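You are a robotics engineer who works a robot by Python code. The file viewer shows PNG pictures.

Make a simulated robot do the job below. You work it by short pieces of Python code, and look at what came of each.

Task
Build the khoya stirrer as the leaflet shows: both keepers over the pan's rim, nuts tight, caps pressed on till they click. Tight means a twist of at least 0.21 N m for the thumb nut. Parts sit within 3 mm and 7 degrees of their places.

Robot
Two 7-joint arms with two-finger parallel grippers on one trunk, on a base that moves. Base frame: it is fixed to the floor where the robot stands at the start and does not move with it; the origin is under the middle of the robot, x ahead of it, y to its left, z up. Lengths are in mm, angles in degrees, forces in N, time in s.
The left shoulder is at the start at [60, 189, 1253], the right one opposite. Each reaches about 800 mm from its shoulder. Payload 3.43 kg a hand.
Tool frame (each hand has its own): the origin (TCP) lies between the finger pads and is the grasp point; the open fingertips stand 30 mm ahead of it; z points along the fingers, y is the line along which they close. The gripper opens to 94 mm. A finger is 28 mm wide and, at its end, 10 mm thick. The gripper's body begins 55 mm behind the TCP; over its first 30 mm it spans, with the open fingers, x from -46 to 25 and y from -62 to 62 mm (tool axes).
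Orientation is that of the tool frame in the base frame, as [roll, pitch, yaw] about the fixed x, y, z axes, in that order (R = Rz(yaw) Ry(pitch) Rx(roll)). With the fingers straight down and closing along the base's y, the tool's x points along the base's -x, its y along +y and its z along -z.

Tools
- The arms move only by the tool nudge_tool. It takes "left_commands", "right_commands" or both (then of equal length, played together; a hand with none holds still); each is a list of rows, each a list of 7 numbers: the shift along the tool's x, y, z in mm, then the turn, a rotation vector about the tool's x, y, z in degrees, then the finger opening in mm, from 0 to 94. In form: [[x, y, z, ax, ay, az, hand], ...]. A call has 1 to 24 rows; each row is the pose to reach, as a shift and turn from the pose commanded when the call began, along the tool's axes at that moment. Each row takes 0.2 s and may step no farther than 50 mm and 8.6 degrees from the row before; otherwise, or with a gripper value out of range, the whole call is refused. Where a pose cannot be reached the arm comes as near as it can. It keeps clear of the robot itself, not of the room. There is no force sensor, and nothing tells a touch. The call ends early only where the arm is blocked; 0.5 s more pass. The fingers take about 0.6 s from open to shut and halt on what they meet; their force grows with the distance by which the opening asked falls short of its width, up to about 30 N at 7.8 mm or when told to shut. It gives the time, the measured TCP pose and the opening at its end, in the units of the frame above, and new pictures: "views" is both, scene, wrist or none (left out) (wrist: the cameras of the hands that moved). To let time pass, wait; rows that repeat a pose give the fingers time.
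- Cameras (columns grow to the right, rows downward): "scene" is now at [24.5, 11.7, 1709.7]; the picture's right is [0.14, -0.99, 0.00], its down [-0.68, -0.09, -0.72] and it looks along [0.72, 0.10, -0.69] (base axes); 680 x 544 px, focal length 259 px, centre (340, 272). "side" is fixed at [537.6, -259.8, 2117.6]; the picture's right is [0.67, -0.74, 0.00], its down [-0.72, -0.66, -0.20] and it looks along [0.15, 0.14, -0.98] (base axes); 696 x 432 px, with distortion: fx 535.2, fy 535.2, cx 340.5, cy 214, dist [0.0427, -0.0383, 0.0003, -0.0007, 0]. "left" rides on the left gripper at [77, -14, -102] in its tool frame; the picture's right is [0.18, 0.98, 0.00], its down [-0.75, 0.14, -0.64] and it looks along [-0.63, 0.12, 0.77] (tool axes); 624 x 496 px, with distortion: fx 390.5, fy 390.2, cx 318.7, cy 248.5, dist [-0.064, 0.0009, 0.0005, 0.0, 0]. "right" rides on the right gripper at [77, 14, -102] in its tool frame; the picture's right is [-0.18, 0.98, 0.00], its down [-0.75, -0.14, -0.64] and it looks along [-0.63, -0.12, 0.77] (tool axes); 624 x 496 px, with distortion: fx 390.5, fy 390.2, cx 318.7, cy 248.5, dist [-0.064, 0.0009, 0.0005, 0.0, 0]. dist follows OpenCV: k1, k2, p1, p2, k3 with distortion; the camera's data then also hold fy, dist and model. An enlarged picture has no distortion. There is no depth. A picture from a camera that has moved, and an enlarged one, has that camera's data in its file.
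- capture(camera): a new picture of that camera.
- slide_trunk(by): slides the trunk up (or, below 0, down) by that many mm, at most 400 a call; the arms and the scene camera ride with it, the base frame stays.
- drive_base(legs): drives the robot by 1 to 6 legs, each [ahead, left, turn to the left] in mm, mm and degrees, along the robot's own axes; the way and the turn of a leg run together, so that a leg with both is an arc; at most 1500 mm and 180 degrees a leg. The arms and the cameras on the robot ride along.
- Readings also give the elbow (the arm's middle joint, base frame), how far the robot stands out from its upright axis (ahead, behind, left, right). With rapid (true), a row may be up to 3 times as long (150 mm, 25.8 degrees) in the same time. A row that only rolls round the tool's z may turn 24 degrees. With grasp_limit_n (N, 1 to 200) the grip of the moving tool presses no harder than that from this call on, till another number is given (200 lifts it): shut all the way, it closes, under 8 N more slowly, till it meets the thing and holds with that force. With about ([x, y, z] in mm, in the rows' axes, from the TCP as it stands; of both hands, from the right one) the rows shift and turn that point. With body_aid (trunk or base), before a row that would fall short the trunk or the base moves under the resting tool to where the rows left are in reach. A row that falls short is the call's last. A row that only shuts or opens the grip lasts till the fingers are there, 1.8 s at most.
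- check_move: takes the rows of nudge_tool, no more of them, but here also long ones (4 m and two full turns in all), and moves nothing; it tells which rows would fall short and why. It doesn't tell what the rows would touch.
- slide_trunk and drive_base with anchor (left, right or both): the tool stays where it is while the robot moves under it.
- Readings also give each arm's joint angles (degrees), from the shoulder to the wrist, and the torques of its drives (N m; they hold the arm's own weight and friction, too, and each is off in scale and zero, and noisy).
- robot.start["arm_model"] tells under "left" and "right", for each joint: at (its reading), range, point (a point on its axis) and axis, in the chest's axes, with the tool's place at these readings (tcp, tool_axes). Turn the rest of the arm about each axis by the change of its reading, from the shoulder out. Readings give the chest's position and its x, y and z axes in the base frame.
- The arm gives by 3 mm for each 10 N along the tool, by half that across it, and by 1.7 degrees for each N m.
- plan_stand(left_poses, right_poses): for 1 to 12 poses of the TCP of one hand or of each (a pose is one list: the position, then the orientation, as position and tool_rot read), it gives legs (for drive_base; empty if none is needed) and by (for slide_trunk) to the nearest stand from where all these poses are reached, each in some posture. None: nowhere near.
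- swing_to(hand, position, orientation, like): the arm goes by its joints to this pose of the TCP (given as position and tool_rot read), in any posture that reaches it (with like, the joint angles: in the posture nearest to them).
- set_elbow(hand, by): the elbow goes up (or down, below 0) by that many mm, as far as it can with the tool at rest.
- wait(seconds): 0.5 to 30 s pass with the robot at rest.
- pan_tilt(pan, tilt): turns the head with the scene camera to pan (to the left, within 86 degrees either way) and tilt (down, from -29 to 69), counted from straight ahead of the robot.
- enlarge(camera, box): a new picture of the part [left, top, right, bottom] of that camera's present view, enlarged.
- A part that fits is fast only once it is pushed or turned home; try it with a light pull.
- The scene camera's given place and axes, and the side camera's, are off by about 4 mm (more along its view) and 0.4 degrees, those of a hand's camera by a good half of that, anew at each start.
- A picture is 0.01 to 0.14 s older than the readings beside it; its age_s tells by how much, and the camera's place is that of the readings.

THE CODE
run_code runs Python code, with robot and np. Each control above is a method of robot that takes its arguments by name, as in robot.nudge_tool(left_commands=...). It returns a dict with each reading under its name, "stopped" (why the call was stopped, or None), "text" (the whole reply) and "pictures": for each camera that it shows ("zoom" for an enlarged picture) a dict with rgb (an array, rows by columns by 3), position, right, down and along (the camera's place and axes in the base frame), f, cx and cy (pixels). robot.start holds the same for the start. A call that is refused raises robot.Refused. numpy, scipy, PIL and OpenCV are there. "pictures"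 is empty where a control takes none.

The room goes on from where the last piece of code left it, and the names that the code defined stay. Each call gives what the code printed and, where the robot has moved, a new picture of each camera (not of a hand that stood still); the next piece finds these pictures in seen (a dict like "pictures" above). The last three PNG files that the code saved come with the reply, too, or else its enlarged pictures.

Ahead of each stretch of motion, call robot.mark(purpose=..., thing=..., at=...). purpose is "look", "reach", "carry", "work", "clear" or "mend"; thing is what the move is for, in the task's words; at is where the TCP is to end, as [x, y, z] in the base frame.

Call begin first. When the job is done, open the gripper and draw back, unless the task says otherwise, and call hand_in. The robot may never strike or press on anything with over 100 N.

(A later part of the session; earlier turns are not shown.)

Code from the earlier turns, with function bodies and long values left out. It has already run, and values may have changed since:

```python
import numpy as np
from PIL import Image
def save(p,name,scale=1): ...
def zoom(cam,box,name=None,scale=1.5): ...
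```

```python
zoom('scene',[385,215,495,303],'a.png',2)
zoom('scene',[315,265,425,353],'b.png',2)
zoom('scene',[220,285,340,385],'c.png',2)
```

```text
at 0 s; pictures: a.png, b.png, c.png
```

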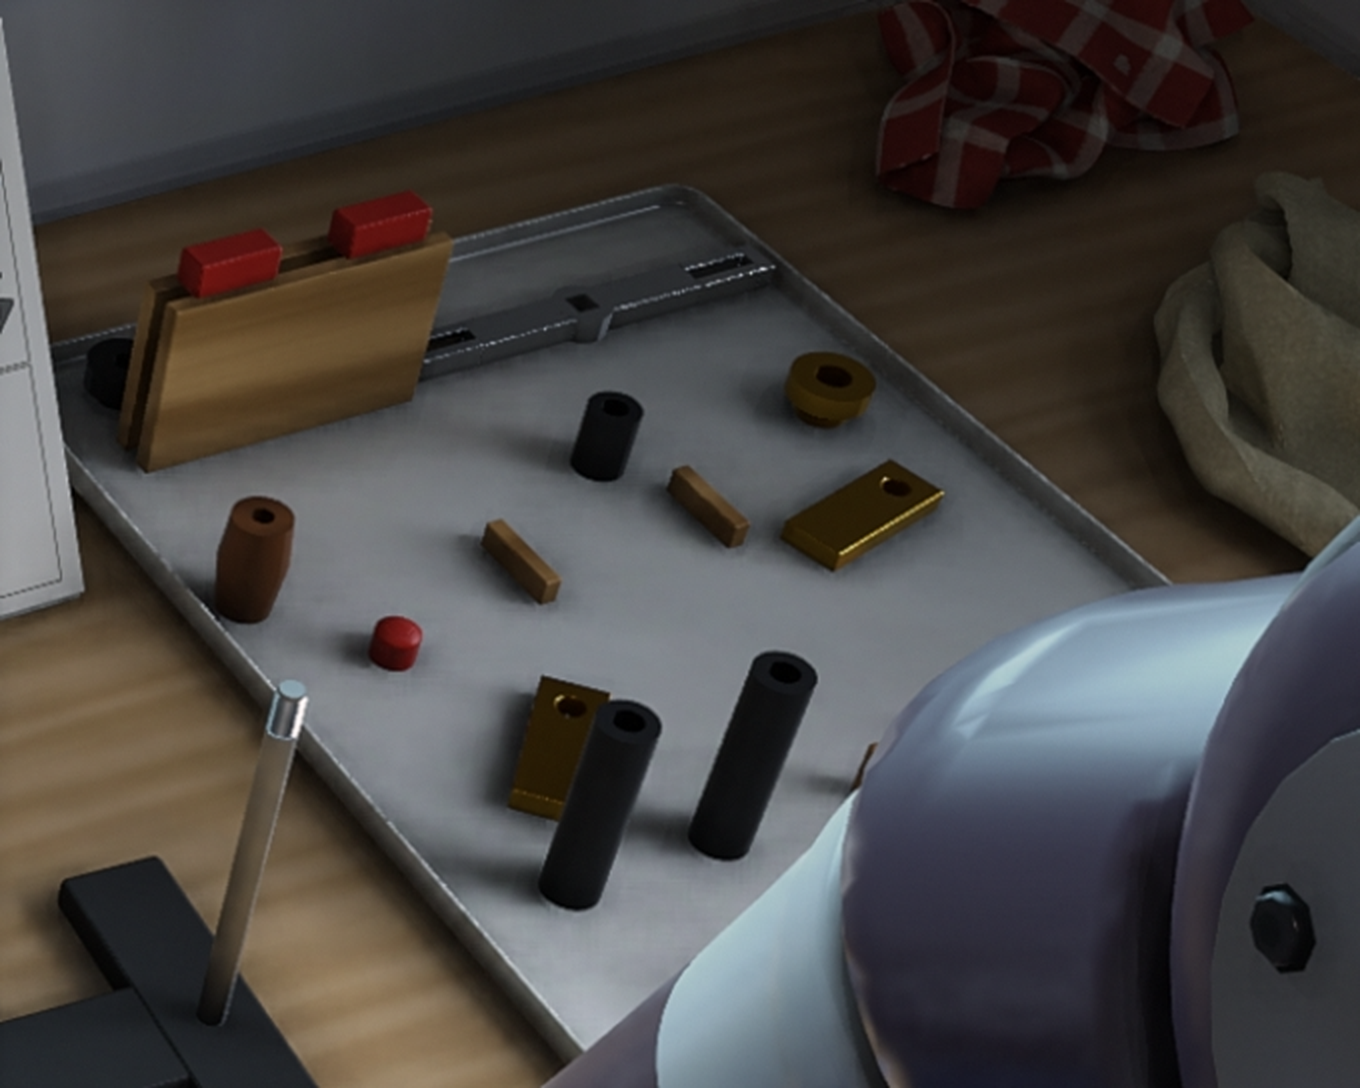

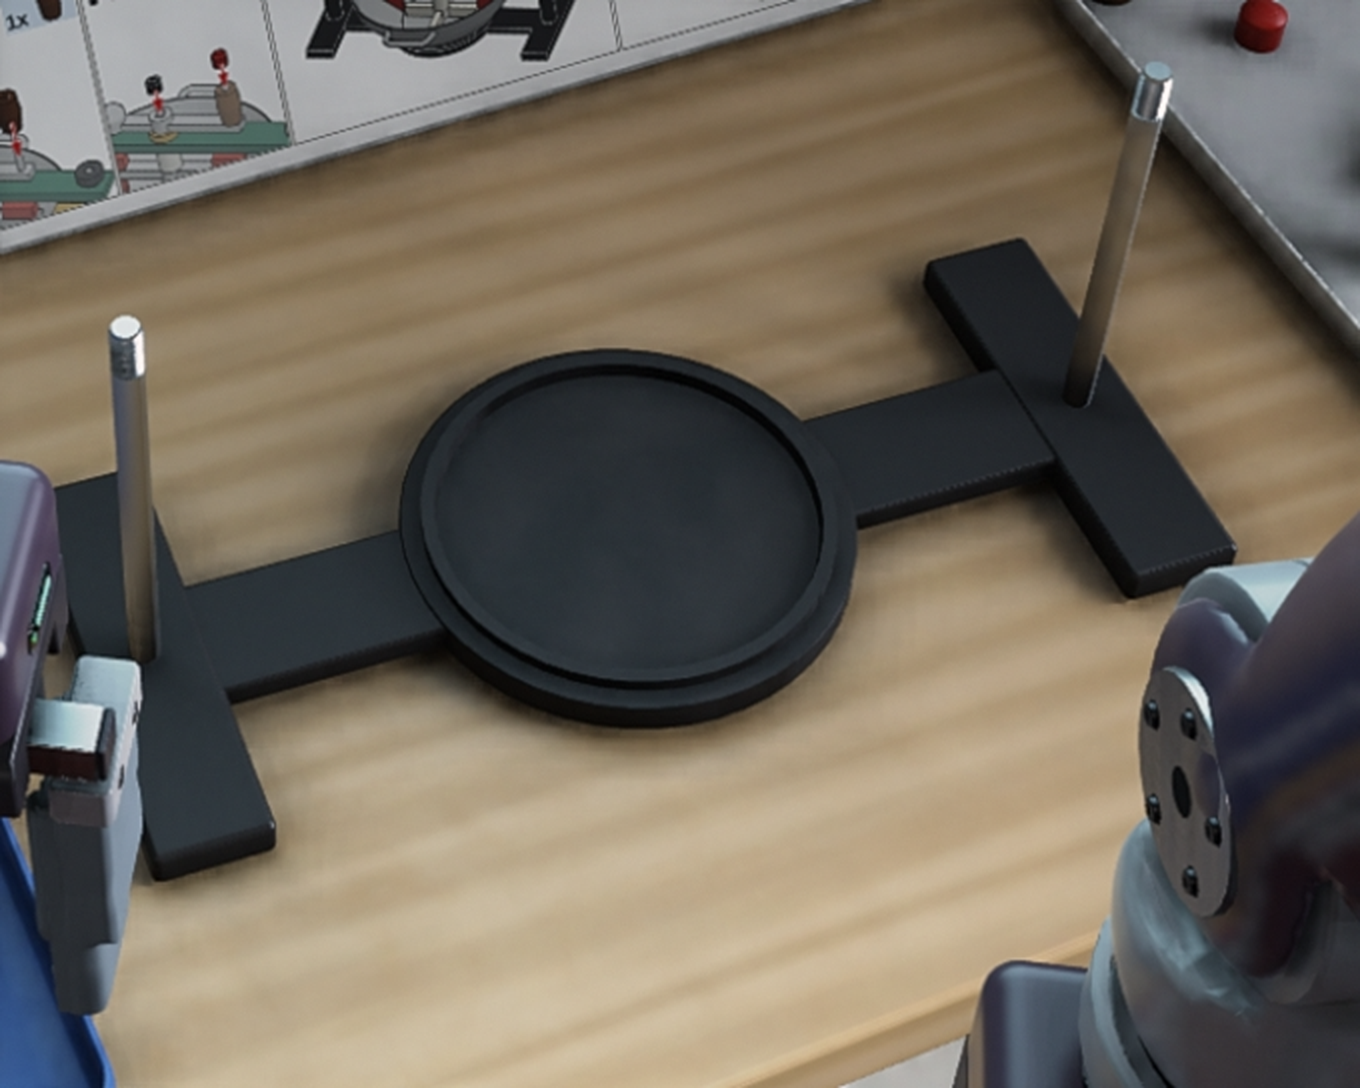

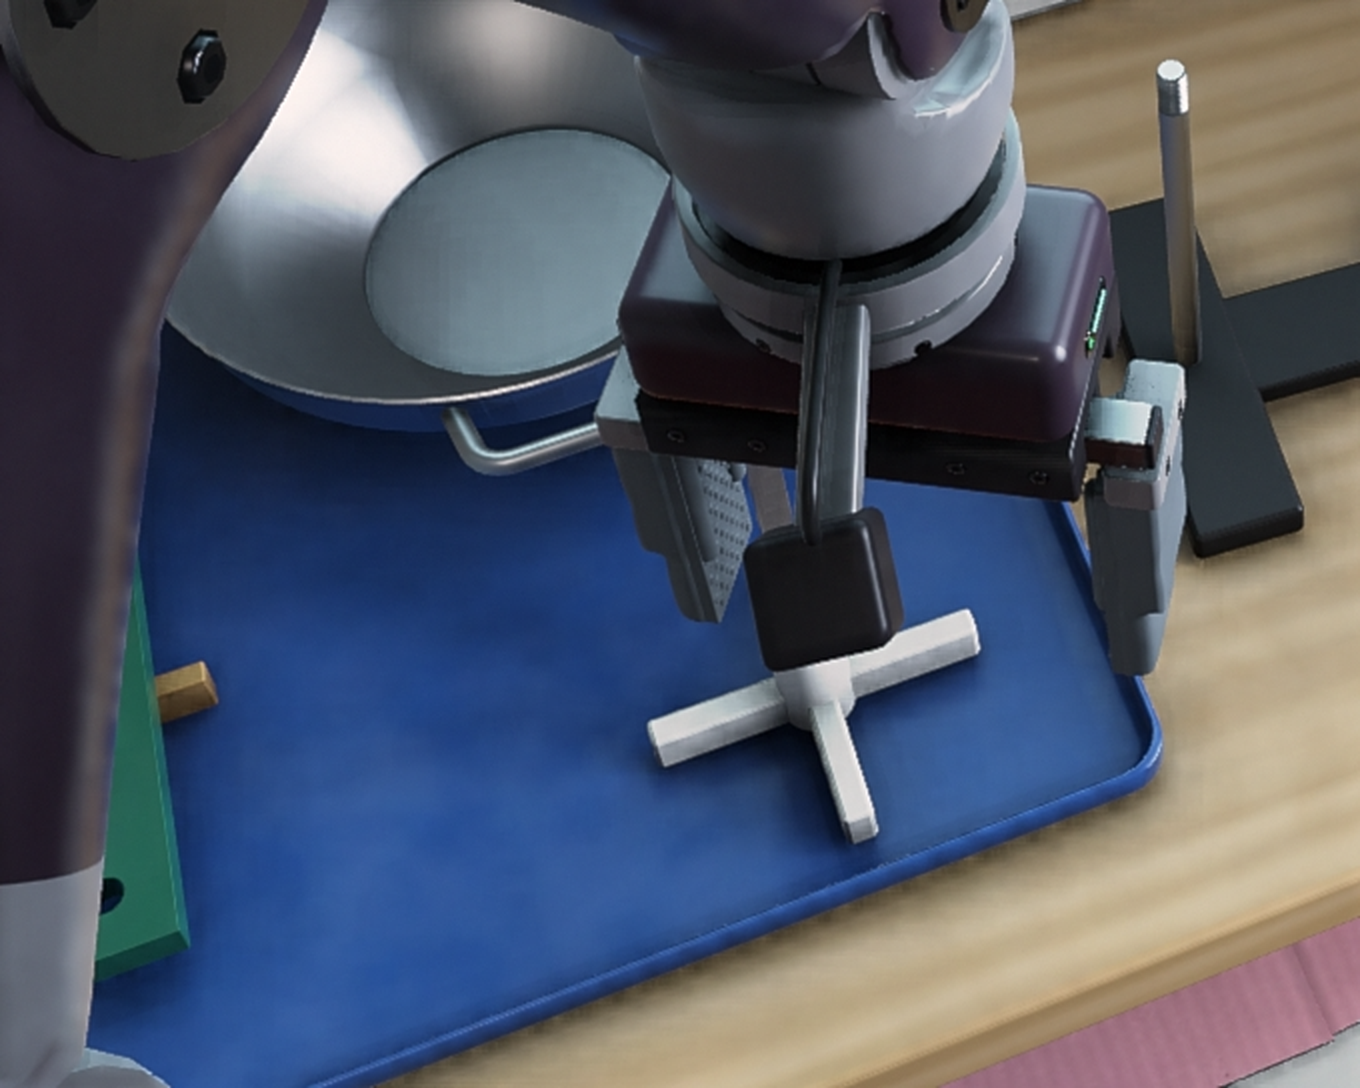

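```python
import cv2, pickle
from scipy.spatial.transform import Rotation as Rot
np.set_printoptions(precision=2,suppress=True,linewidth=160)
def camR(p): return np.array([p['right'],p['down'],p['along']],float).T
def ray(p,u,v):
    if 'dist' in p and p['dist'] is not None:
        K=np.array([[p['f'],0,p['cx']],[0,p.get('fy',p['f']),p['cy']],[0,0,1.]])
        x,y=cv2.undistortPoints(np.array([[[u,v]]],float),K,np.array(p['dist'],float))[0,0]
    else: x,y=(u-p['cx'])/p['f'],(v-p['cy'])/p['f']
    d=camR(p)@np.array([x,y,1.]); return np.array(p['position'],float),d/np.linalg.norm(d)
def onz(p,u,v,z):
    o,d=ray(p,u,v); return o+d*(z-o[2])/d[2]
def tri(rays):
    A=np.zeros((3,3));b=np.zeros(3)
    for o,d in rays:
        M=np.eye(3)-np.outer(d,d);A+=M;b+=M@o
    X=np.linalg.solve(A,b)
    return X,[float(np.round(np.linalg.norm(np.cross(X-o,d)),2)) for o,d in rays]
def proj(p,X):
    X=np.atleast_2d(X); c=(X-p['position'])@camR(p)
    if 'dist' in p and p['dist'] is not None:
        K=np.array([[p['f'],0,p['cx']],[0,p.get('fy',p['f']),p['cy']],[0,0,1.]])
        return cv2.projectPoints(c.astype(float),np.zeros(3),np.zeros(3),K,np.array(p['dist'],float))[0][:,0]
    return np.stack([p['cx']+p['f']*c[:,0]/c[:,2],p['cy']+p['f']*c[:,1]/c[:,2]],1)
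S_base=zoom('side',[210,135,410,260]); C_base=zoom('scene',[315,265,425,353])
S_t1=zoom('side',[410,85,600,205]); S_t2=zoom('side',[400,195,590,320]); C_t=zoom('scene',[385,215,495,303])
S_l1=zoom('side',[55,20,255,145]); S_l2=zoom('side',[55,120,255,245]); C_l=zoom('scene',[220,285,340,385])
def T2(p1,a,p2,b,name=''):
    X,e=tri([ray(p1,a[0]/2,a[1]/2),ray(p2,b[0]/2,b[1]/2)]); print(name,X,e); return X
T2(S_base,(126,192),C_base,(125,327),'Lpost top')
T2(S_base,(1168,474),C_base,(1157,71),'Rpost top')
T2(S_base,(221,327),C_base,(143,652),'Lpost foot')
T2(S_base,(1141,580),C_base,(1077,398),'Rpost foot')
T2(S_base,(676,447),C_base,(628,523),'ring')
T2(S_base,(1138,795),C_base,(1235,549),'R foot corner')
T2(S_t1,(265,480),C_t,(264,516),'grip top')
T2(S_t1,(814,551),C_t,(616,408),'short sp top')
T2(S_t1,(1123,646),C_t,(834,377),'bush top')
T2(S_t1,(1045,815),C_t,(896,487),'keeper2 hole')
T2(S_t1,(980,369),C_t,(582,303),'arm hole')
T2(S_t1,(305,295),C_t,(147,470),'rack foot')
T2(S_t1,(680,372),C_t,(413,399),'rack foot')
T2(S_t1,(356,187),C_t,(172,301),'rack top')
T2(S_t2,(359,185),C_t,(629,721),'long1 top')
T2(S_t2,(561,227),C_t,(785,672),'long2 top')
T2(S_t2,(496,58),C_t,(570,706),'keeper1 hole')
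T2(S_l2,(161,404),C_l,(103,895),'bridge hole')
T2(S_l2,(748,693),C_l,(860,820),'spider end')
print({k:v for k,v in robot.start['pictures']['left'].items() if k!='rgb'})
print({k:v for k,v in robot.start['pictures']['side'].items() if k!='rgb'})
```

```text
Lpost top [ 627.04  146.19 1026.82] [2.06, 2.06]
Rpost top [ 774.31 -150.12 1029.52] [0.03, 0.03]
Lpost foot [627.56 146.01 870.81] [2.86, 2.86]
Rpost foot [ 774.31 -151.6   874.95] [0.78, 0.78]
ring [701.96  -2.29 871.28] [0.48, 0.48]
R foot corner [ 718.56 -200.64  871.56] [0.24, 0.24]
grip top [ 998.17 -171.78  914.72] [0.35, 0.35]
short sp top [1106.14 -319.79  899.22] [1.14, 1.14]
bush top [1153.27 -415.95  889.35] [1.68, 1.68]
keeper2 hole [1095.25 -433.32  879.57] [1.6, 1.6]
arm hole [1201.76 -321.81  881.98] [0.79, 0.79]
rack foot [1074.54 -135.88  871.07] [0.04, 0.04]
rack foot [1138.91 -247.86  870.35] [0.59, 0.59]
rack top [1077.33 -132.98  954.65] [0.15, 0.15]
long1 top [ 861.   -281.58  950.94] [0.77, 0.77]
long2 top [ 893.69 -338.14  951.03] [1.1, 1.1]
keeper1 hole [ 946.57 -288.94  878.08] [0.66, 0.66]
bridge hole [372.36 434.51 887.23] [4.08, 4.08]
spider end [436.74 218.16 869.2 ] [2.61, 2.61]
{'position': array([ 304.6,  147. , 1234.6]), 'right': array([-0.18,  0.98, -0.  ]), 'down': array([0.75, 0.14, 0.64]), 'along': array([ 0.63,  0.12, -0.77]), 'f': 390.5, 'cx': 318.7, 'cy': 248.5, 'fy': 390.2, 'dist': array([-0.06,  0.  ,  0.  ,  0.  ,  0.  ]), 'model': 'radial', 'age_s': 0.127}
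{'position': array([ 537.6, -259.8, 2117.6]), 'right': array([ 0.67, -0.74,  0.  ]), 'down': array([-0.72, -0.66, -0.2 ]), 'along': array([ 0.15,  0.14, -0.98]), 'f': 535.2, 'cx': 340.5, 'cy': 214.0, 'fy': 535.2, 'dist': array([ 0.04, -0.04,  0.  , -0.  ,  0.  ]), 'model': 'radial', 'age_s': 0.122}
at 0 s; pictures: 021_zoom.png, 022_zoom.png, 023_zoom.png
```

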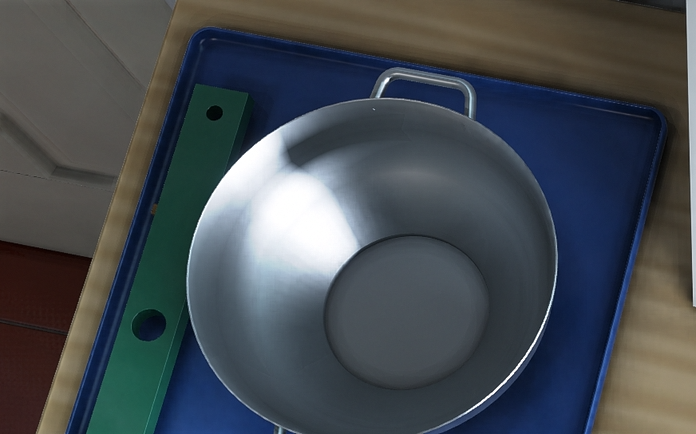

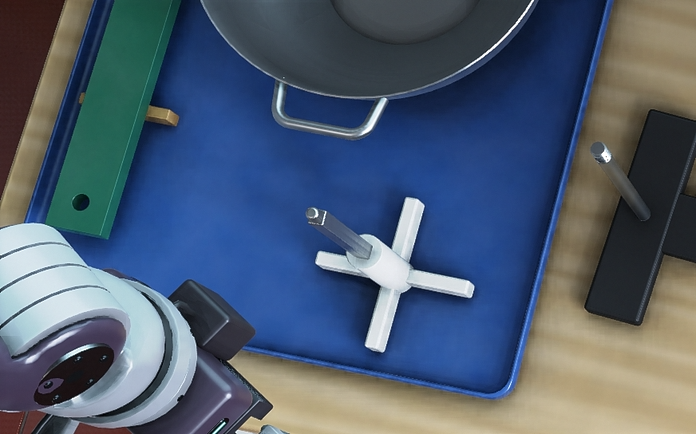

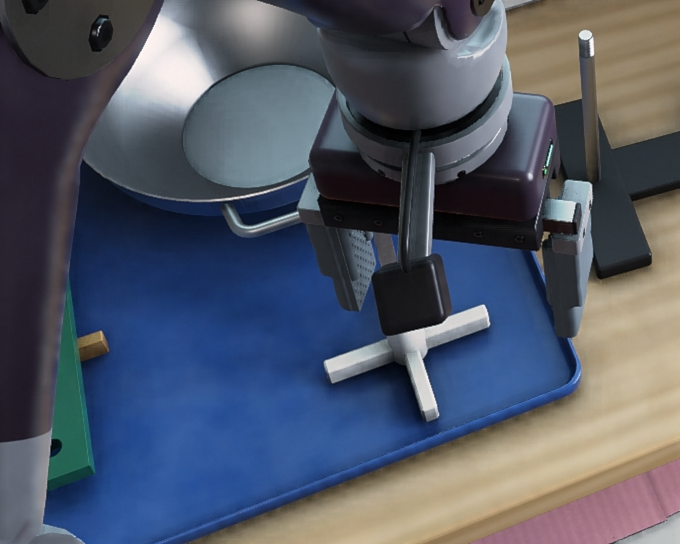

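```python
p=zoom('side',[60,200,460,432],'a.png',2); S_fl=p
p2=zoom('scene',[200,300,520,500],'b.png',2); C_fl=p2
S0=robot.start['pictures']['side']; C0=robot.start['pictures']['scene']
for uv in [(150,252),(400,303),(640,350),(300,22),(520,70),(640,100)]: print(uv,onz(S0,*uv,862))
print(robot.plan_stand(right_poses=[[1201.8,-321.8,900,180,0,210]])['text'])
```

```text
(150, 252) [361.7  185.13 862.  ]
(400, 303) [ 667.71 -327.42  862.  ]
(640, 350) [ 954.08 -794.33  862.  ]
(300, 22) [1033.45  333.09  862.  ]
(520, 70) [1309.62 -168.94  862.  ]
(640, 100) [1445.16 -439.12  862.  ]
legs: None
by: None
at 0 s; pictures: scene, side, a.png, b.png
```

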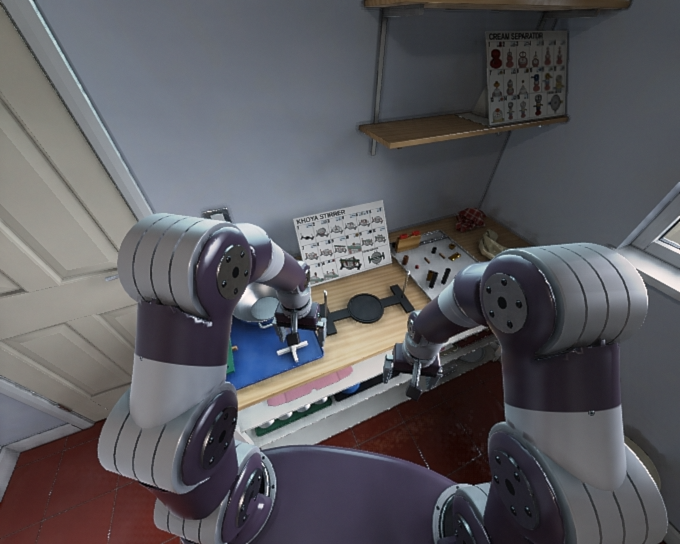

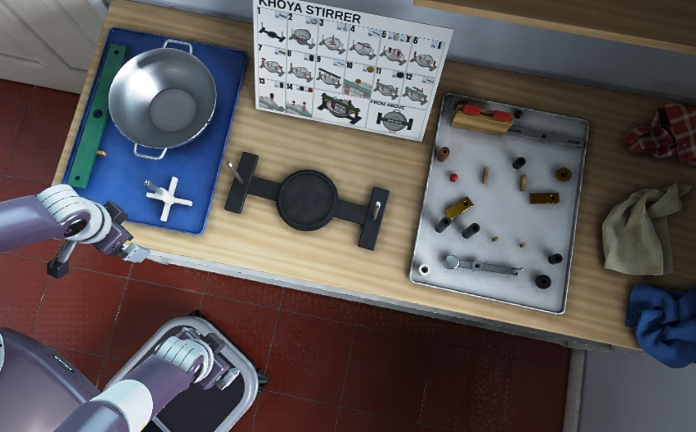

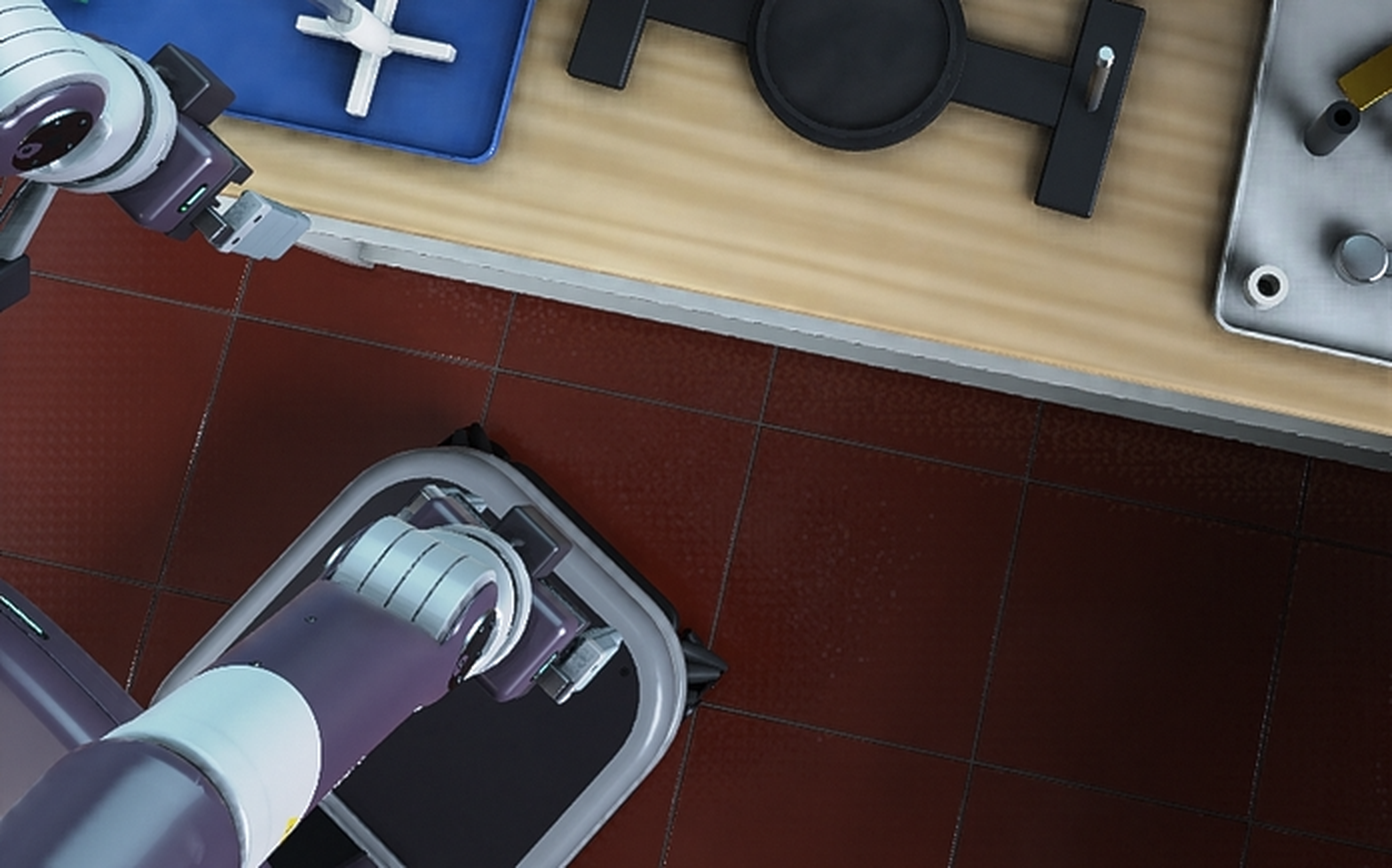

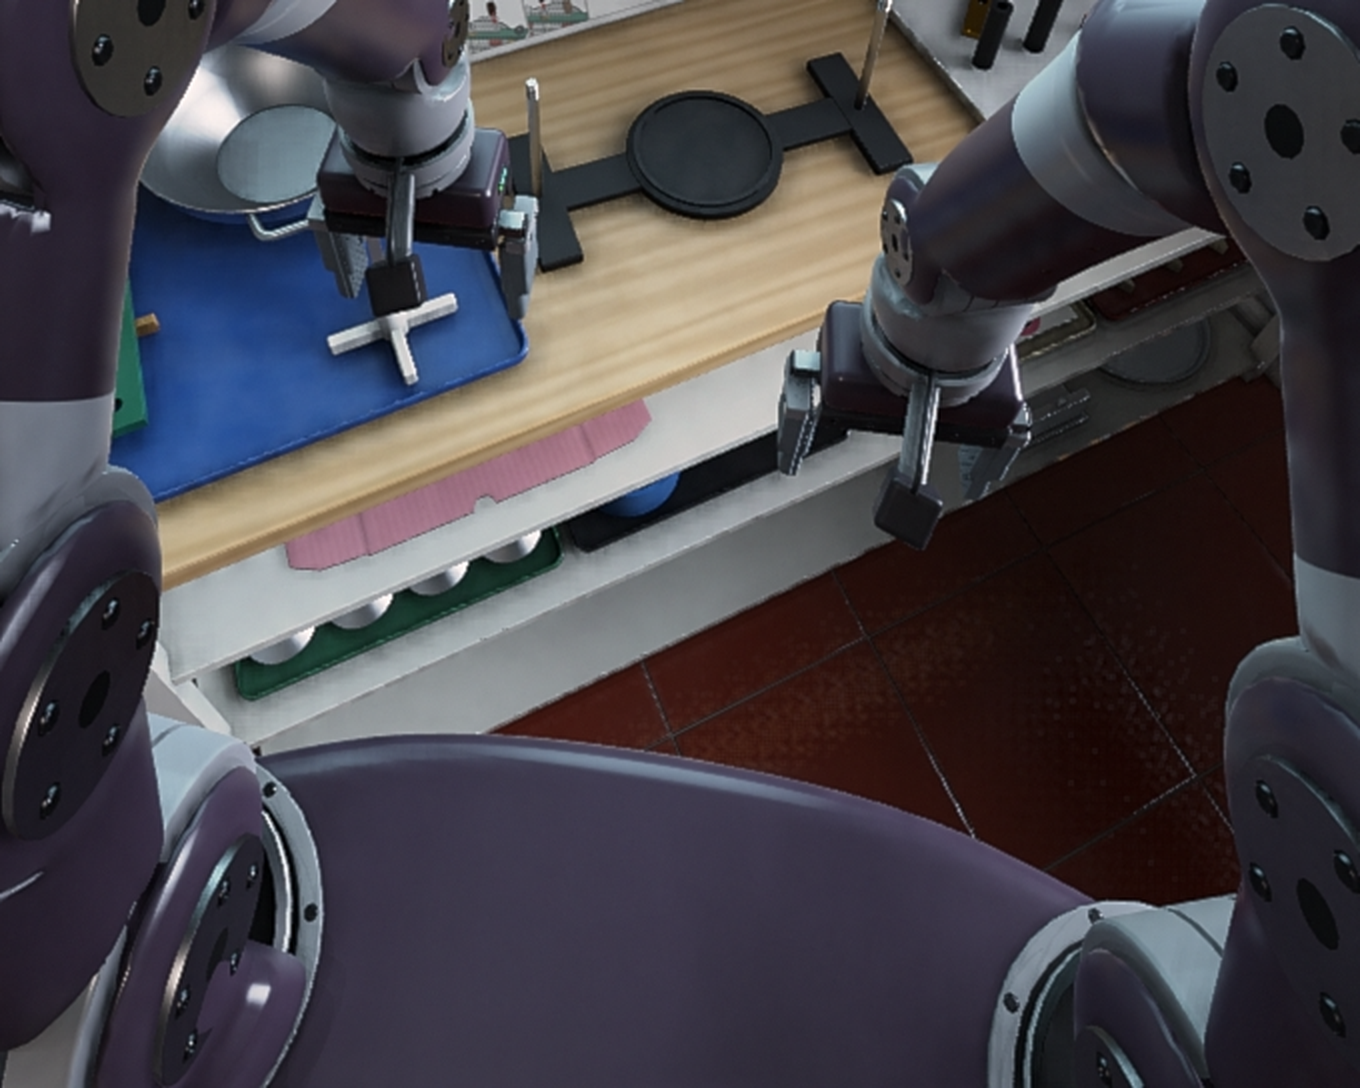

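```python
for z in (0,100,200,300):
    print(z,[onz(S_fl,u/2,v/2,z) for u,v in [(470,425),(728,670),(600,548),(690,690)]])
th=np.radians(31.2); Nn=np.array([np.cos(th),np.sin(th),0]); Ll=np.array([-np.sin(th),np.cos(th),0])
def B(X): X=np.array(X,float); return np.array([X@Nn,X@Ll,X[2]])
def W(n,l,z): return n*Nn+l*Ll+np.array([0,0,z])
# lower shelf front edge from scene + side
print('shelf edges')
o,d=ray(S_fl,800/2,350/2); 
for z in (862,600,400,200,0): print(z,B(onz(S_fl,400,175,z)), B(onz(C_fl,350,322,z)), B(onz(C_fl,300,292,z)), B(onz(C_fl,300,262,z)))
P={}
def rec(name,p,u,v,z):
    X=onz(p,u/2,v/2,z); P[name]=X; print(f'{name:12s}',X,B(X))
rec('Lpost',S_base,126,192,1028);rec('Rpost',S_base,1168,474,1028);rec('ring',S_base,676,447,874)
rec('grip',S_t1,265,480,915);rec('short1',S_t1,814,551,899);rec('bush',S_t1,1123,646,889);rec('keep2',S_t1,1045,815,878)
rec('arm',S_t1,980,369,882);rec('armR',S_t1,1262,425,880);rec('bladeL',S_t1,462,160,965);rec('bladeR',S_t1,680,203,965);rec('capK',S_t1,800,207,885);rec('capR',S_t1,332,665,885)
rec('nut2',S_t1,390,155,885)
rec('long1',S_t2,359,185,951);rec('long2',S_t2,561,227,951);rec('keep1',S_t2,496,58,878);rec('white',S_t2,212,518,895);rec('crank',S_t2,581,490,888);rec('nut1',S_t2,1036,598,885);rec('short2',S_t2,1130,437,899)
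rec('pan_floor',S_l1,813,625,872);rec('pan_rim',S_l1,745,535,950);rec('br_far',S_l1,428,226,887);rec('br_mid',S_l1,298,650,887);rec('br_near',S_l2,161,404,887)
rec('spider',S_l2,790,553,880)
for uv in [(252,0),(255,108),(424,141),(452,29)]: print(uv,B(onz(S0,*uv,862)))
for uv in [(420,2),(696,35)]: print('shelf',uv,[B(onz(S0,*uv,z)) for z in (1200,1300,1400)])
for uv in [(392,147),(568,120),(360,128)]: print('shelf c',uv,[B(onz(C0,*uv,z)) for z in (1200,1300,1400)])
```

```text
0 [array([205.  , 194.53,   0.  ]), array([ 209.69, -198.65,    0.  ]), array([207.73,  -5.78,   0.  ]), array([ 167.05, -182.67,    0.  ])]
100 [array([220.71, 173.08, 100.  ]), array([ 225.18, -201.54,  100.  ]), array([223.31, -17.78, 100.  ]), array([ 184.55, -186.32,  100.  ])]
200 [array([236.41, 151.62, 200.  ]), array([ 240.66, -204.43,  200.  ]), array([238.89, -29.77, 200.  ]), array([ 202.05, -189.96,  200.  ])]
300 [array([252.12, 130.17, 300.  ]), array([ 256.15, -207.31,  300.  ]), array([254.47, -41.77, 300.  ]), array([ 219.55, -193.6 ,  300.  ])]
shelf edges
862 [ 386.14 -371.14  862.  ] [ 221.72 -165.85  862.  ] [ 284.58 -117.75  862.  ] [ 322.72 -134.36  862.  ]
600 [ 398.85 -344.1   600.  ] [ 281.9  -216.28  600.  ] [ 364.19 -153.31  600.  ] [ 414.12 -175.06  600.  ]
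400 [ 408.54 -323.46  400.  ] [ 327.83 -254.78  400.  ] [ 424.96 -180.46  400.  ] [ 483.88 -206.13  400.  ]
200 [ 418.24 -302.83  200.  ] [ 373.77 -293.28  200.  ] [ 485.73 -207.6   200.  ] [ 553.65 -237.19  200.  ]
0 [ 427.94 -282.19    0.  ] [ 419.71 -331.77    0.  ] [ 546.5  -234.75    0.  ] [ 623.42 -268.26    0.  ]
Lpost        [ 626.48  143.6  1028.  ] [ 610.26 -201.71 1028.  ]
Rpost        [ 774.63 -150.   1028.  ] [ 584.88 -529.58 1028.  ]
ring         [701.45  -3.31 874.  ] [ 598.28 -366.2   874.  ]
grip         [ 998.21 -171.47  915.  ] [ 765.01 -663.77  915.  ]
short1       [1106.75 -318.77  899.  ] [ 781.54 -845.99  899.  ]
bush         [1154.22 -414.48  889.  ] [ 772.56 -952.45  889.  ]
keep2        [1096.7  -432.11  878.  ] [ 714.23 -937.73  878.  ]
arm          [1202.1  -321.08  882.  ] [ 861.9  -897.37  882.  ]
armR         [1251.14 -403.11  880.  ] [ 861.36 -992.94  880.  ]
bladeL       [1102.16 -152.93  965.  ] [ 863.52 -701.76  965.  ]
bladeR       [1137.33 -212.98  965.  ] [ 862.5  -771.34  965.  ]
capK         [1205.11 -240.56  885.  ] [ 906.19 -830.04  885.  ]
capR         [ 975.77 -226.61  885.  ] [ 717.25 -699.31  885.  ]
nut2         [1126.33 -126.36  885.  ] [ 897.96 -691.55  885.  ]
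long1        [ 861.31 -280.89  951.  ] [ 591.23 -686.45  951.  ]
long2        [ 894.19 -337.16  951.  ] [ 590.2  -751.61  951.  ]
keep1        [ 946.88 -288.34  878.  ] [ 660.56 -737.14  878.  ]
white        [ 759.12 -317.92  895.  ] [ 484.63 -665.18  895.  ]
crank        [ 849.59 -402.39  888.  ] [ 518.26 -784.3   888.  ]
nut1         [ 923.73 -536.14  885.  ] [ 512.39 -937.11  885.  ]
short2       [ 981.8  -523.35  899.  ] [ 568.68 -956.26  899.  ]
pan_floor    [643.25 395.92 872.  ] [755.31   5.43 872.  ]
pan_rim      [643.62 394.78 950.  ] [755.04   4.27 950.  ]
br_far       [655.01 600.18 887.  ] [871.18 174.06 887.  ]
br_mid       [513.89 514.73 887.  ] [706.2  174.07 887.  ]
br_near      [372.33 429.98 887.  ] [541.22 174.91 887.  ]
spider       [480.57 235.93 880.  ] [533.28 -47.14 880.  ]
(252, 0) [1093.21 -115.54  862.  ]
(255, 108) [ 804.66 -189.15  862.  ]
(424, 141) [ 801.01 -616.55  862.  ]
(452, 29) [1112.31 -637.45  862.  ]
shelf (420, 2) [array([ 944.2, -532.5, 1200. ]), array([ 876.74, -529.03, 1300.  ]), array([ 809.29, -525.57, 1400.  ])]
shelf (696, 35) [array([  974.  , -1047.32,  1200.  ]), array([ 903.3 , -987.75, 1300.  ]), array([ 832.6 , -928.18, 1400.  ])]
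shelf c (392, 147) [array([1362.22, -907.14, 1200.  ]), array([1100.26, -729.7 , 1300.  ]), array([ 838.3 , -552.25, 1400.  ])]
shelf c (568, 120) [array([ 1351.42, -2423.71,  1200.  ]), array([ 1091.58, -1948.72,  1300.  ]), array([  831.74, -1473.73,  1400.  ])]
shelf c (360, 128) [array([1779.3 , -908.68, 1200.  ]), array([1435.51, -730.93, 1300.  ]), array([1091.73, -553.18, 1400.  ])]
at 0 s; pictures: none, as the robot has not moved
```

```python
import os
def zoom_at(cam,X,half,base=None):
    """enlarged picture round 3D point X, half = half width in px of the plain picture"""
    if base is None: base=robot.capture(camera=cam)['pictures'][cam]
    u,v=proj(base,X)[0]; H,Wd=base['rgb'].shape[:2]; hv=half*H/Wd
    u=min(max(u,half),Wd-half); v=min(max(v,hv),H-hv)
    return zoom(cam,[int(round(u-half)),int(round(v-hv)),int(round(u+half)),int(round(v+hv))])
def rect(p,X,size,res=0.1,ax=None,gain=1.0,gamma=1.0,grid=5):
    """top view of plane z=X[2]; right = -l (bench right), up = +n"""
    e1,e2=(-Ll,-Nn) if ax is None else ax
    w,h=(size,size) if np.isscalar(size) else size
    nx,ny=int(w/res),int(h/res)
    a=(np.arange(nx)-nx/2+.5)*res; b=(np.arange(ny)-ny/2+.5)*res
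    A,Bb=np.meshgrid(a,b); Pn=X+A[...,None]*e1+Bb[...,None]*e2
    uv=proj(p,Pn.reshape(-1,3)).reshape(ny,nx,2).astype(np.float32)
    im=cv2.remap(p['rgb'],uv[...,0],uv[...,1],cv2.INTER_CUBIC)
    im=(np.clip(gain*im/255.,0,1)**gamma*255).astype(np.uint8)
    if grid:
        for k in np.arange(-400,401,grid):
            x=int(round(nx/2-.5+k/res)); y=int(round(ny/2-.5+k/res)); L=14 if k%(2*grid)==0 else 7
            c=(255,0,0) if k==0 else (255,255,0)
            if 0<=x<nx: im[:L,x]=c; im[-L:,x]=c
            if 0<=y<ny: im[y,:L]=c; im[y,-L:]=c
    return im
def sheet(ims,name,cols=4,labels=None):
    h=max(i.shape[0] for i in ims); w=max(i.shape[1] for i in ims); rows=(len(ims)+cols-1)//cols
    out=np.zeros((rows*(h+4),min(cols,len(ims))*(w+4),3),np.uint8)
    for k,i in enumerate(ims):
        i=i.copy()
        if labels: cv2.putText(i,str(labels[k]),(16,32),0,0.6,(0,255,0),1,cv2.LINE_AA)
        out[(k//cols)*(h+4):(k//cols)*(h+4)+i.shape[0],(k%cols)*(w+4):(k%cols)*(w+4)+i.shape[1]]=i
    Image.fromarray(out).save(name)
P['shaft']=onz(S_l2,624/2,426/2,1040)
names=['Lpost','Rpost','long1','long2','short1','short2','nut1','white','bush','grip','capR','capK','arm','crank','keep1','keep2','br_mid','br_near','shaft','nut2']
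ZS={n:zoom_at('side',P[n],50,S0) for n in names}
sheet([rect(ZS[n],P[n],40,0.125,gamma=0.55) for n in names[:12]],'a.png',4,names[:12])
sheet([rect(ZS[n],P[n],40,0.125,gamma=0.55) for n in names[12:]],'b.png',4,names[12:])
print(B(P['shaft']))
```

```text
[ 534.59  -47.02 1040.  ]
at 0 s; pictures: a.png, b.png
```

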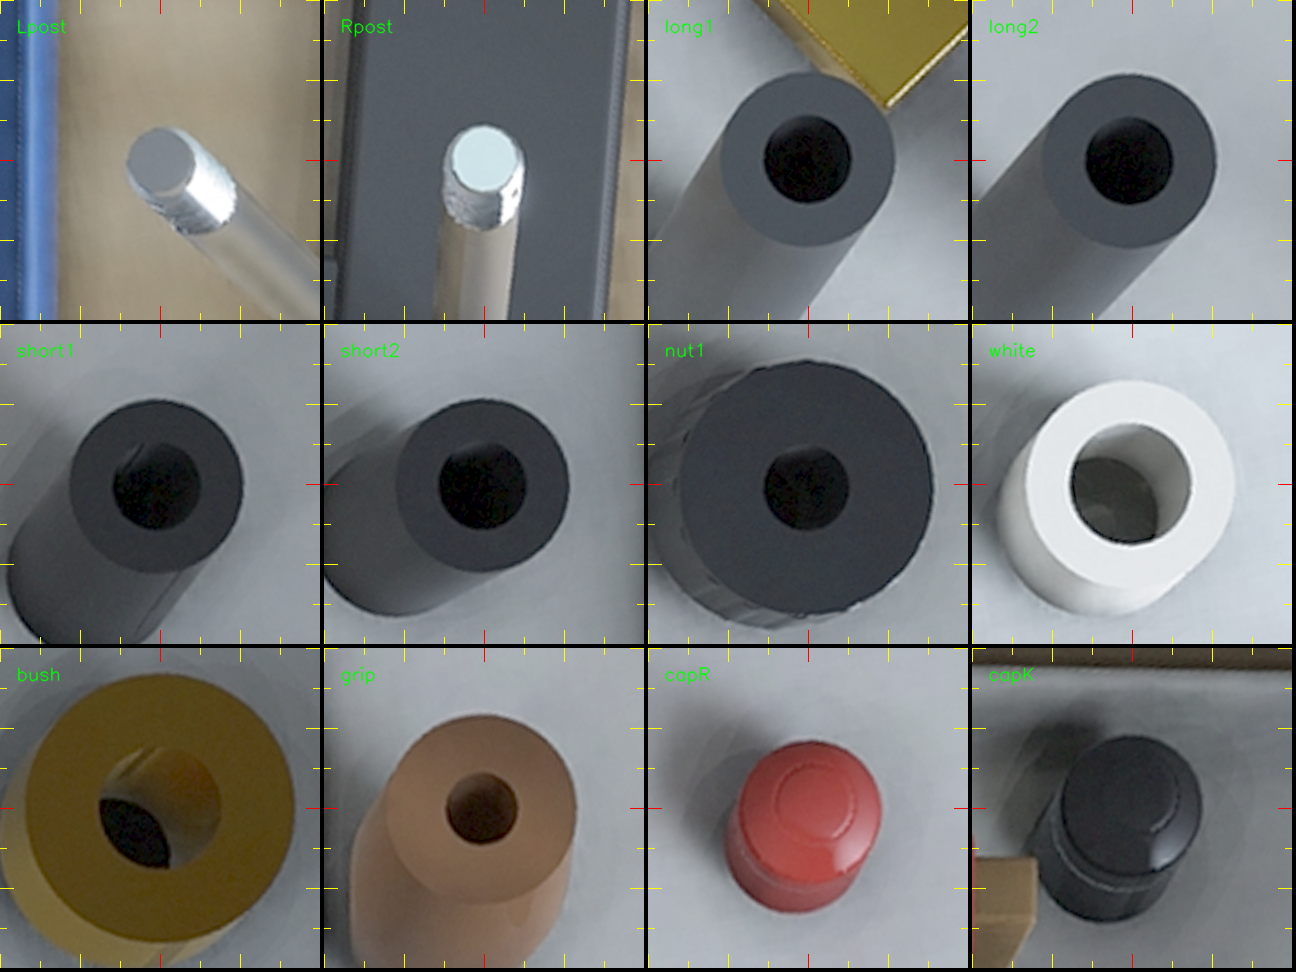

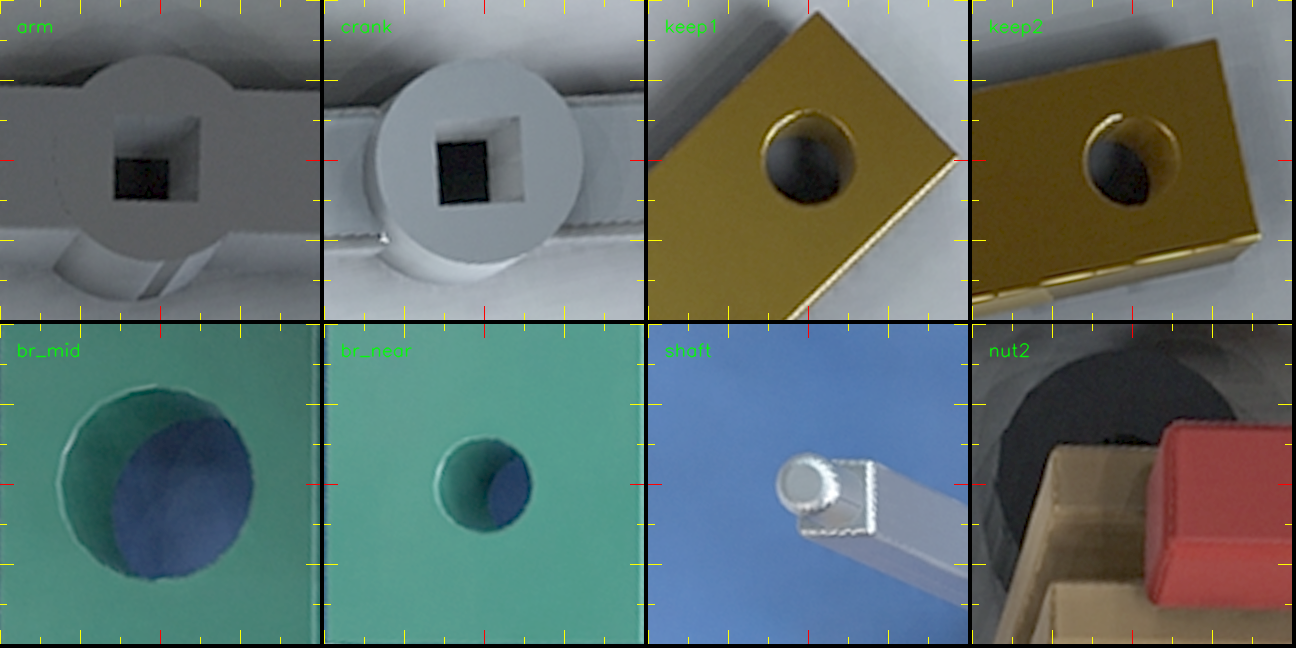

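```python
from scipy.optimize import least_squares
AM=robot.start['arm_model']
def fk(side,q,allpts=False):
    m=AM[side]; T=np.eye(4); pts=[]
    for i in range(7):
        a=np.array(m['axis'][i]);a/=np.linalg.norm(a);p=np.array(m['point'][i])
        pts.append(T[:3,:3]@p+T[:3,3])
        R=Rot.from_rotvec(a*np.radians(q[i]-m['at'][i])).as_matrix(); M=np.eye(4);M[:3,:3]=R;M[:3,3]=p-R@p; T=T@M
    pos=T[:3,:3]@np.array(m['tcp'])+T[:3,3]; Rm=T[:3,:3]@np.array(m['tool_axes']).T
    return (pos,Rm,np.array(pts)) if allpts else (pos,Rm)
def Rz(a): return Rot.from_euler('z',a,degrees=True).as_matrix()
def ik(side,X,Rm,chest,head,q0=None):
    Xc=Rz(-head)@(X-chest); Rc=Rz(-head)@Rm; m=AM[side]; lo,hi=np.array(m['range']).T
    if q0 is None:
        sh=np.array(m['point'][1]); az=np.degrees(np.arctan2(Xc[1]-sh[1],Xc[0]-sh[0])); s=np.sign(m['axis'][0][2])
        cam=np.degrees(np.arctan2(-Rc[1,0],-Rc[0,0]))
        q0=np.array([s*az,40,20,80,0,40,((cam-az+180)%360-180)])
    q0=np.clip(q0,lo+1,hi-1)
    def f(q):
        p,R=fk(side,q); return np.r_[p-Xc,200*Rot.from_matrix(R.T@Rc).as_rotvec(),0.003*(q-q0)]
    r=least_squares(f,q0,bounds=(lo,hi)); return r.x,np.linalg.norm(r.fun[:6])
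def Rdown(camdir):
    """fingers down; the camera side (tool +x) points along bench azimuth camdir (0=+n, 90=+l)"""
    a=th+np.radians(camdir); x=np.array([np.cos(a),np.sin(a),0]); z=np.array([0,0,-1.]); return np.array([x,np.cross(z,x),z]).T
print('wall',B(onz(S0,570,400,0)),B(onz(S0,572,360,0)),'bin',[B(onz(C0,640,460,z)) for z in (0,300,500)])
RW=robot.start['pictures']['right']; print('bin2',[B(onz(RW,20,110,z)) for z in (0,300,500)], 'wall',B(onz(RW,100,225,0)),B(onz(RW,10,165,0)))
print('door',B(onz(C0,100,420,0)),B(onz(C0,15,455,0)),B(onz(C0,0,490,0)))
for n in ['arm','white','bladeL','bladeR','long1','keep2','short1','bush','nut1','nut2','crank','grip','capK','capR','Lpost','Rpost']:
    out=[]
    for l0,zc in [(-745,1290),(-720,1290)]:
        X=P[n]+[0,0,{'Lpost':110,'Rpost':110}.get(n,15)]
        q,e=ik('right',X,Rdown(180),W(175,l0,zc),121.2); out.append((np.round(q).astype(int).tolist(),round(e,1)))
    print(n,out)
```

```text
wall [  226.24 -1394.99     0.  ] [  371.6  -1387.55     0.  ] bin [array([ -331.85, -1623.6 ,     0.  ]), array([ -268.88, -1339.18,   300.  ]), array([ -226.9 , -1149.56,   500.  ])]
bin2 [array([ -157.06, -1204.41,     0.  ]), array([ -75.04, -954.54,  300.  ]), array([ -20.37, -787.96,  500.  ])] wall [  255.28 -1428.5      0.  ] [ -100.61 -1431.21     0.  ]
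door [1064.49 1114.28    0.  ] [1043.29 1504.96    0.  ] [ 884.25 1510.04    0.  ]
arm [([113, 88, 4, 40, 0, 48, -23], np.float64(0.0)), ([115, 93, 0, 34, 0, 52, -25], np.float64(0.0))]
white [([80, 32, 68, 111, 0, -31, 10], np.float64(0.0)), ([92, 32, 69, 111, 0, -32, -2], np.float64(0.0))]
bladeL [([92, 60, 16, 64, 0, 40, -2], np.float64(0.0)), ([95, 61, 16, 63, 0, 40, -5], np.float64(0.0))]
bladeR [([100, 62, 15, 62, 0, 41, -10], np.float64(0.0)), ([102, 63, 15, 60, 0, 42, -12], np.float64(0.0))]
long1 [([90, 25, 49, 114, 1, -8, -1], np.float64(0.0)), ([96, 26, 49, 114, 1, -8, -7], np.float64(0.0))]
keep2 [([126, 62, 26, 71, 0, 21, -36], np.float64(0.0)), ([128, 64, 24, 67, 0, 24, -38], np.float64(0.0))]
short1 [([111, 61, 24, 70, 0, 25, -21], np.float64(0.0)), ([114, 62, 23, 68, 0, 27, -24], np.float64(0.0))]
bush [([123, 70, 17, 59, 0, 33, -33], np.float64(0.0)), ([125, 74, 15, 55, 0, 37, -35], np.float64(0.0))]
nut1 [([129, 75, -10, 131, -136, 21, 99], np.float64(71.3)), ([129, 18, 95, 51, -49, 23, 7], np.float64(85.1))]
nut2 [([91, 84, 7, 43, 0, 46, 0], np.float64(0.0)), ([93, 85, 6, 43, 0, 46, -3], np.float64(0.0))]
crank [([122, 35, 59, 107, 0, -21, -33], np.float64(0.0)), ([129, 36, 57, 105, 0, -19, -39], np.float64(0.0))]
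grip [([87, 51, 31, 81, 0, 18, 3], np.float64(0.0)), ([90, 51, 31, 81, 0, 18, 0], np.float64(0.0))]
capK [([105, 101, -12, 36, 0, 55, -15], np.float64(2.0)), ([107, 101, -12, 34, 0, 55, -17], np.float64(6.0))]
capR [([92, 50, 37, 86, -1, 8, -2], np.float64(0.0)), ([96, 50, 37, 85, -1, 8, -6], np.float64(0.0))]
Lpost [([27, 60, -12, 74, 0, 55, 63], np.float64(13.3)), ([28, 58, -12, 79, 0, 55, 62], np.float64(5.0))]
Rpost [([55, 3, 27, 123, 0, 27, 36], np.float64(0.0)), ([59, 1, 27, 126, 0, 25, 31], np.float64(0.0))]
at 0 s; pictures: none, as the robot has not moved
```

```python
robot.mark(purpose='look',thing='floor beside the bench',at=[331.5,-113.7,1083.9])
r=robot.pan_tilt(pan=-75,tilt=55); print(r['text'])
c=r['pictures']['scene']
im=c['rgb'].copy()
for n in range(-400,401,200):
    for l in range(-1200,1,200):
        u,v=proj(c,W(n,l,0))[0]
        if 0<=u<680 and 0<=v<544: cv2.circle(im,(int(u),int(v)),2,(0,255,0),-1); cv2.putText(im,f'{n//100},{l//100}',(int(u)+2,int(v)),0,0.3,(255,255,0),1)
Image.fromarray(im).resize((1020,816)).save('a.png')
```

```text
time: 2.0
left_position: [381.9, 160.0, 1133.7]
left_tool_rot: [180.0, -0.1, 180.0]
left_grip_width: 94.1
left_joint angles: [-5.1, 10.6, 16.6, 116.0, 0.1, 36.8, 5.1]
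left_joint torques: [-0.72, -9.78, -8.51, -4.63, 0.0, -0.04, 0.0]
left_elbow: [192.9, 180.8, 1532.2]
right_position: [331.7, -113.7, 1084.1]
right_tool_rot: [-180.0, -0.1, -179.9]
right_grip_width: 94.1
right_joint angles: [-15.5, 13.7, 16.0, 128.1, 0.0, 22.2, 15.5]
right_joint torques: [0.02, -7.58, -6.67, -3.65, -0.05, -0.01, -0.07]
right_elbow: [200.9, -150.8, 1525.7]
trunk travel left (down, up): [-825.0, 165.0]
robot x, y, heading: [-0.7, -2.7, -0.2]
stands out: [429.0, 230.0, 260.0, 269.0]
chest position: [0.6, 1.0, 1251.8]
chest axes: [[1.0, 0.0, -0.0012], [0.0, 1.0, -0.0001], [0.0012, 0.0001, 1.0]]
head pan, tilt: [-74.9, 54.9]
at 2 s; pictures: scene, side, a.png
```

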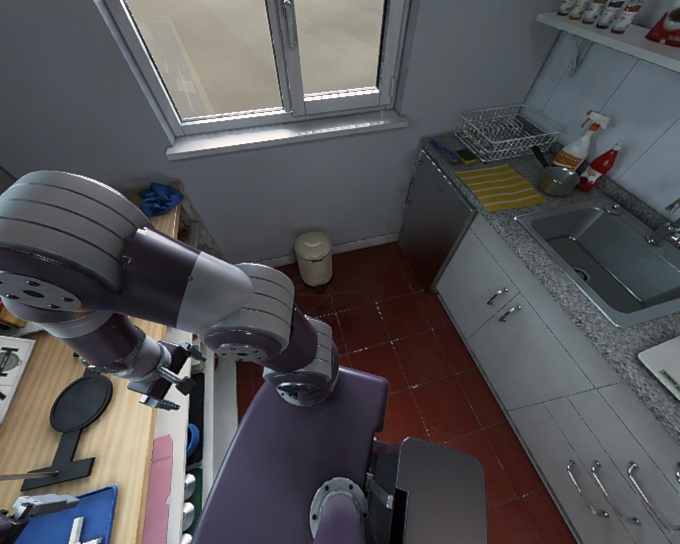

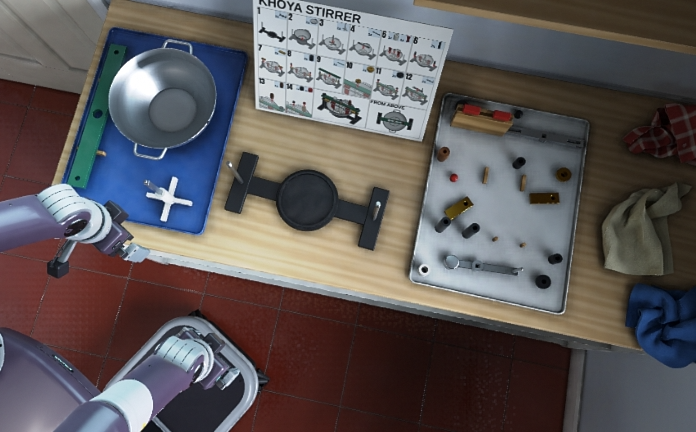

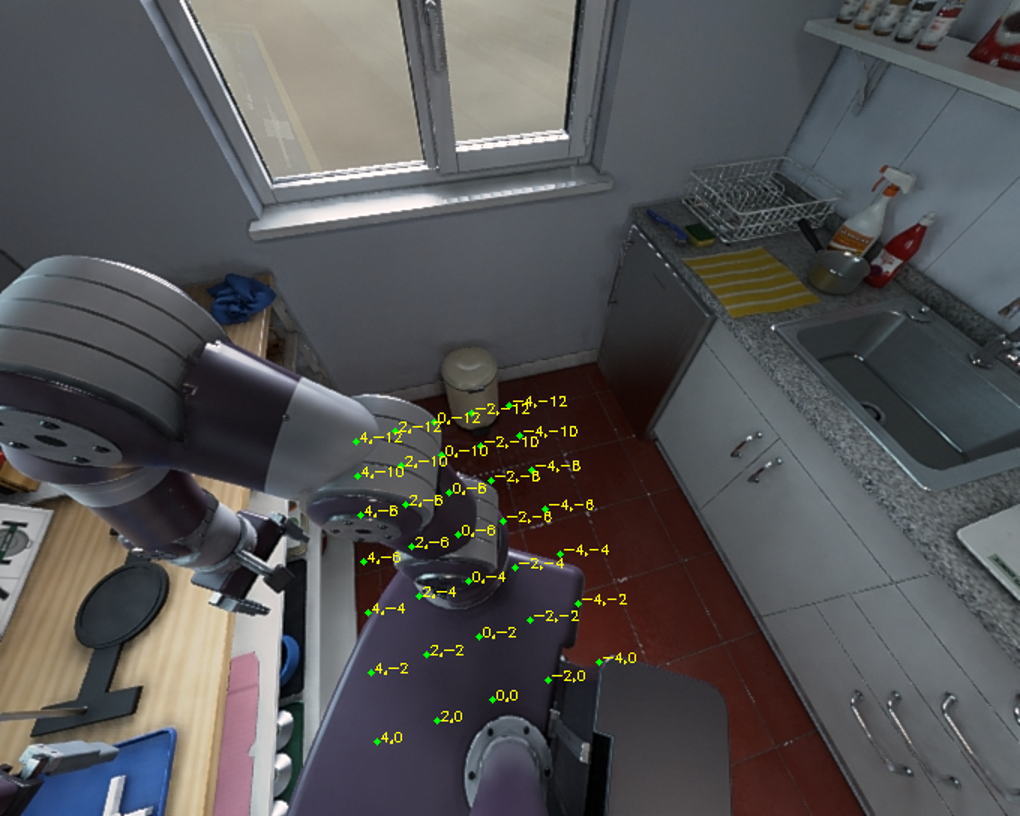

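```python
ST=r
def arc_leg(n,l,head,st):
    x,y,h=st['robot x, y, heading']; d=(Rz(-h)@(W(n,l,0)-np.array([x,y,0])))[:2]; t=np.radians(head-h)
    if abs(t)>1e-4:
        V=np.array([[np.sin(t),-(1-np.cos(t))],[1-np.cos(t),np.sin(t)]])/t; d=np.linalg.solve(V,d)
    return [float(d[0]),float(d[1]),float(head-h)]
leg=arc_leg(110,-500,121.2,ST); print(leg)
robot.mark(purpose='reach',thing='pan',at=[float(v) for v in W(655,-65,945)])
ST=robot.drive_base(legs=[leg]); print(ST['text'])
x,y,h=ST['robot x, y, heading']; print(B([x,y,0]),h,B(ST['chest position']))
```

```text
[-177.44876410044102, -594.2291412333528, 121.4]
time: 7.5
left_position: [7.8, -107.6, 1133.0]
left_tool_rot: [-179.9, -0.2, -60.0]
left_grip_width: 94.1
left_joint angles: [-5.1, 10.6, 16.6, 116.0, 0.1, 36.8, 5.1]
left_joint torques: [-0.5, -9.74, -8.8, -4.68, 0.0, -0.01, -0.05]
left_elbow: [89.2, -281.0, 1533.4]
right_position: [270.3, -15.0, 1085.3]
right_tool_rot: [-180.0, -0.1, -60.1]
right_grip_width: 94.1
right_joint angles: [-15.5, 13.7, 16.0, 128.1, 0.0, 22.2, 15.5]
right_joint torques: [0.02, -7.64, -6.76, -3.68, -0.07, 0.02, -0.01]
right_elbow: [364.9, -111.9, 1528.0]
trunk travel left (down, up): [-825.0, 165.0]
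robot x, y, heading: [339.7, -361.1, 120.1]
stands out: [429.0, 260.0, 262.0, 269.0]
chest position: [335.6, -357.7, 1252.8]
chest axes: [[-0.4987, 0.8668, -0.0014], [-0.8668, -0.4987, -0.0005], [-0.0012, 0.0009, 1.0]]
head pan, tilt: [-74.9, 54.9]
cut short: leg 1
[ 103.51 -484.85    0.  ] 120.1 [ 101.76 -479.81 1252.8 ]
at 7 s; pictures: scene, right, left, side
```

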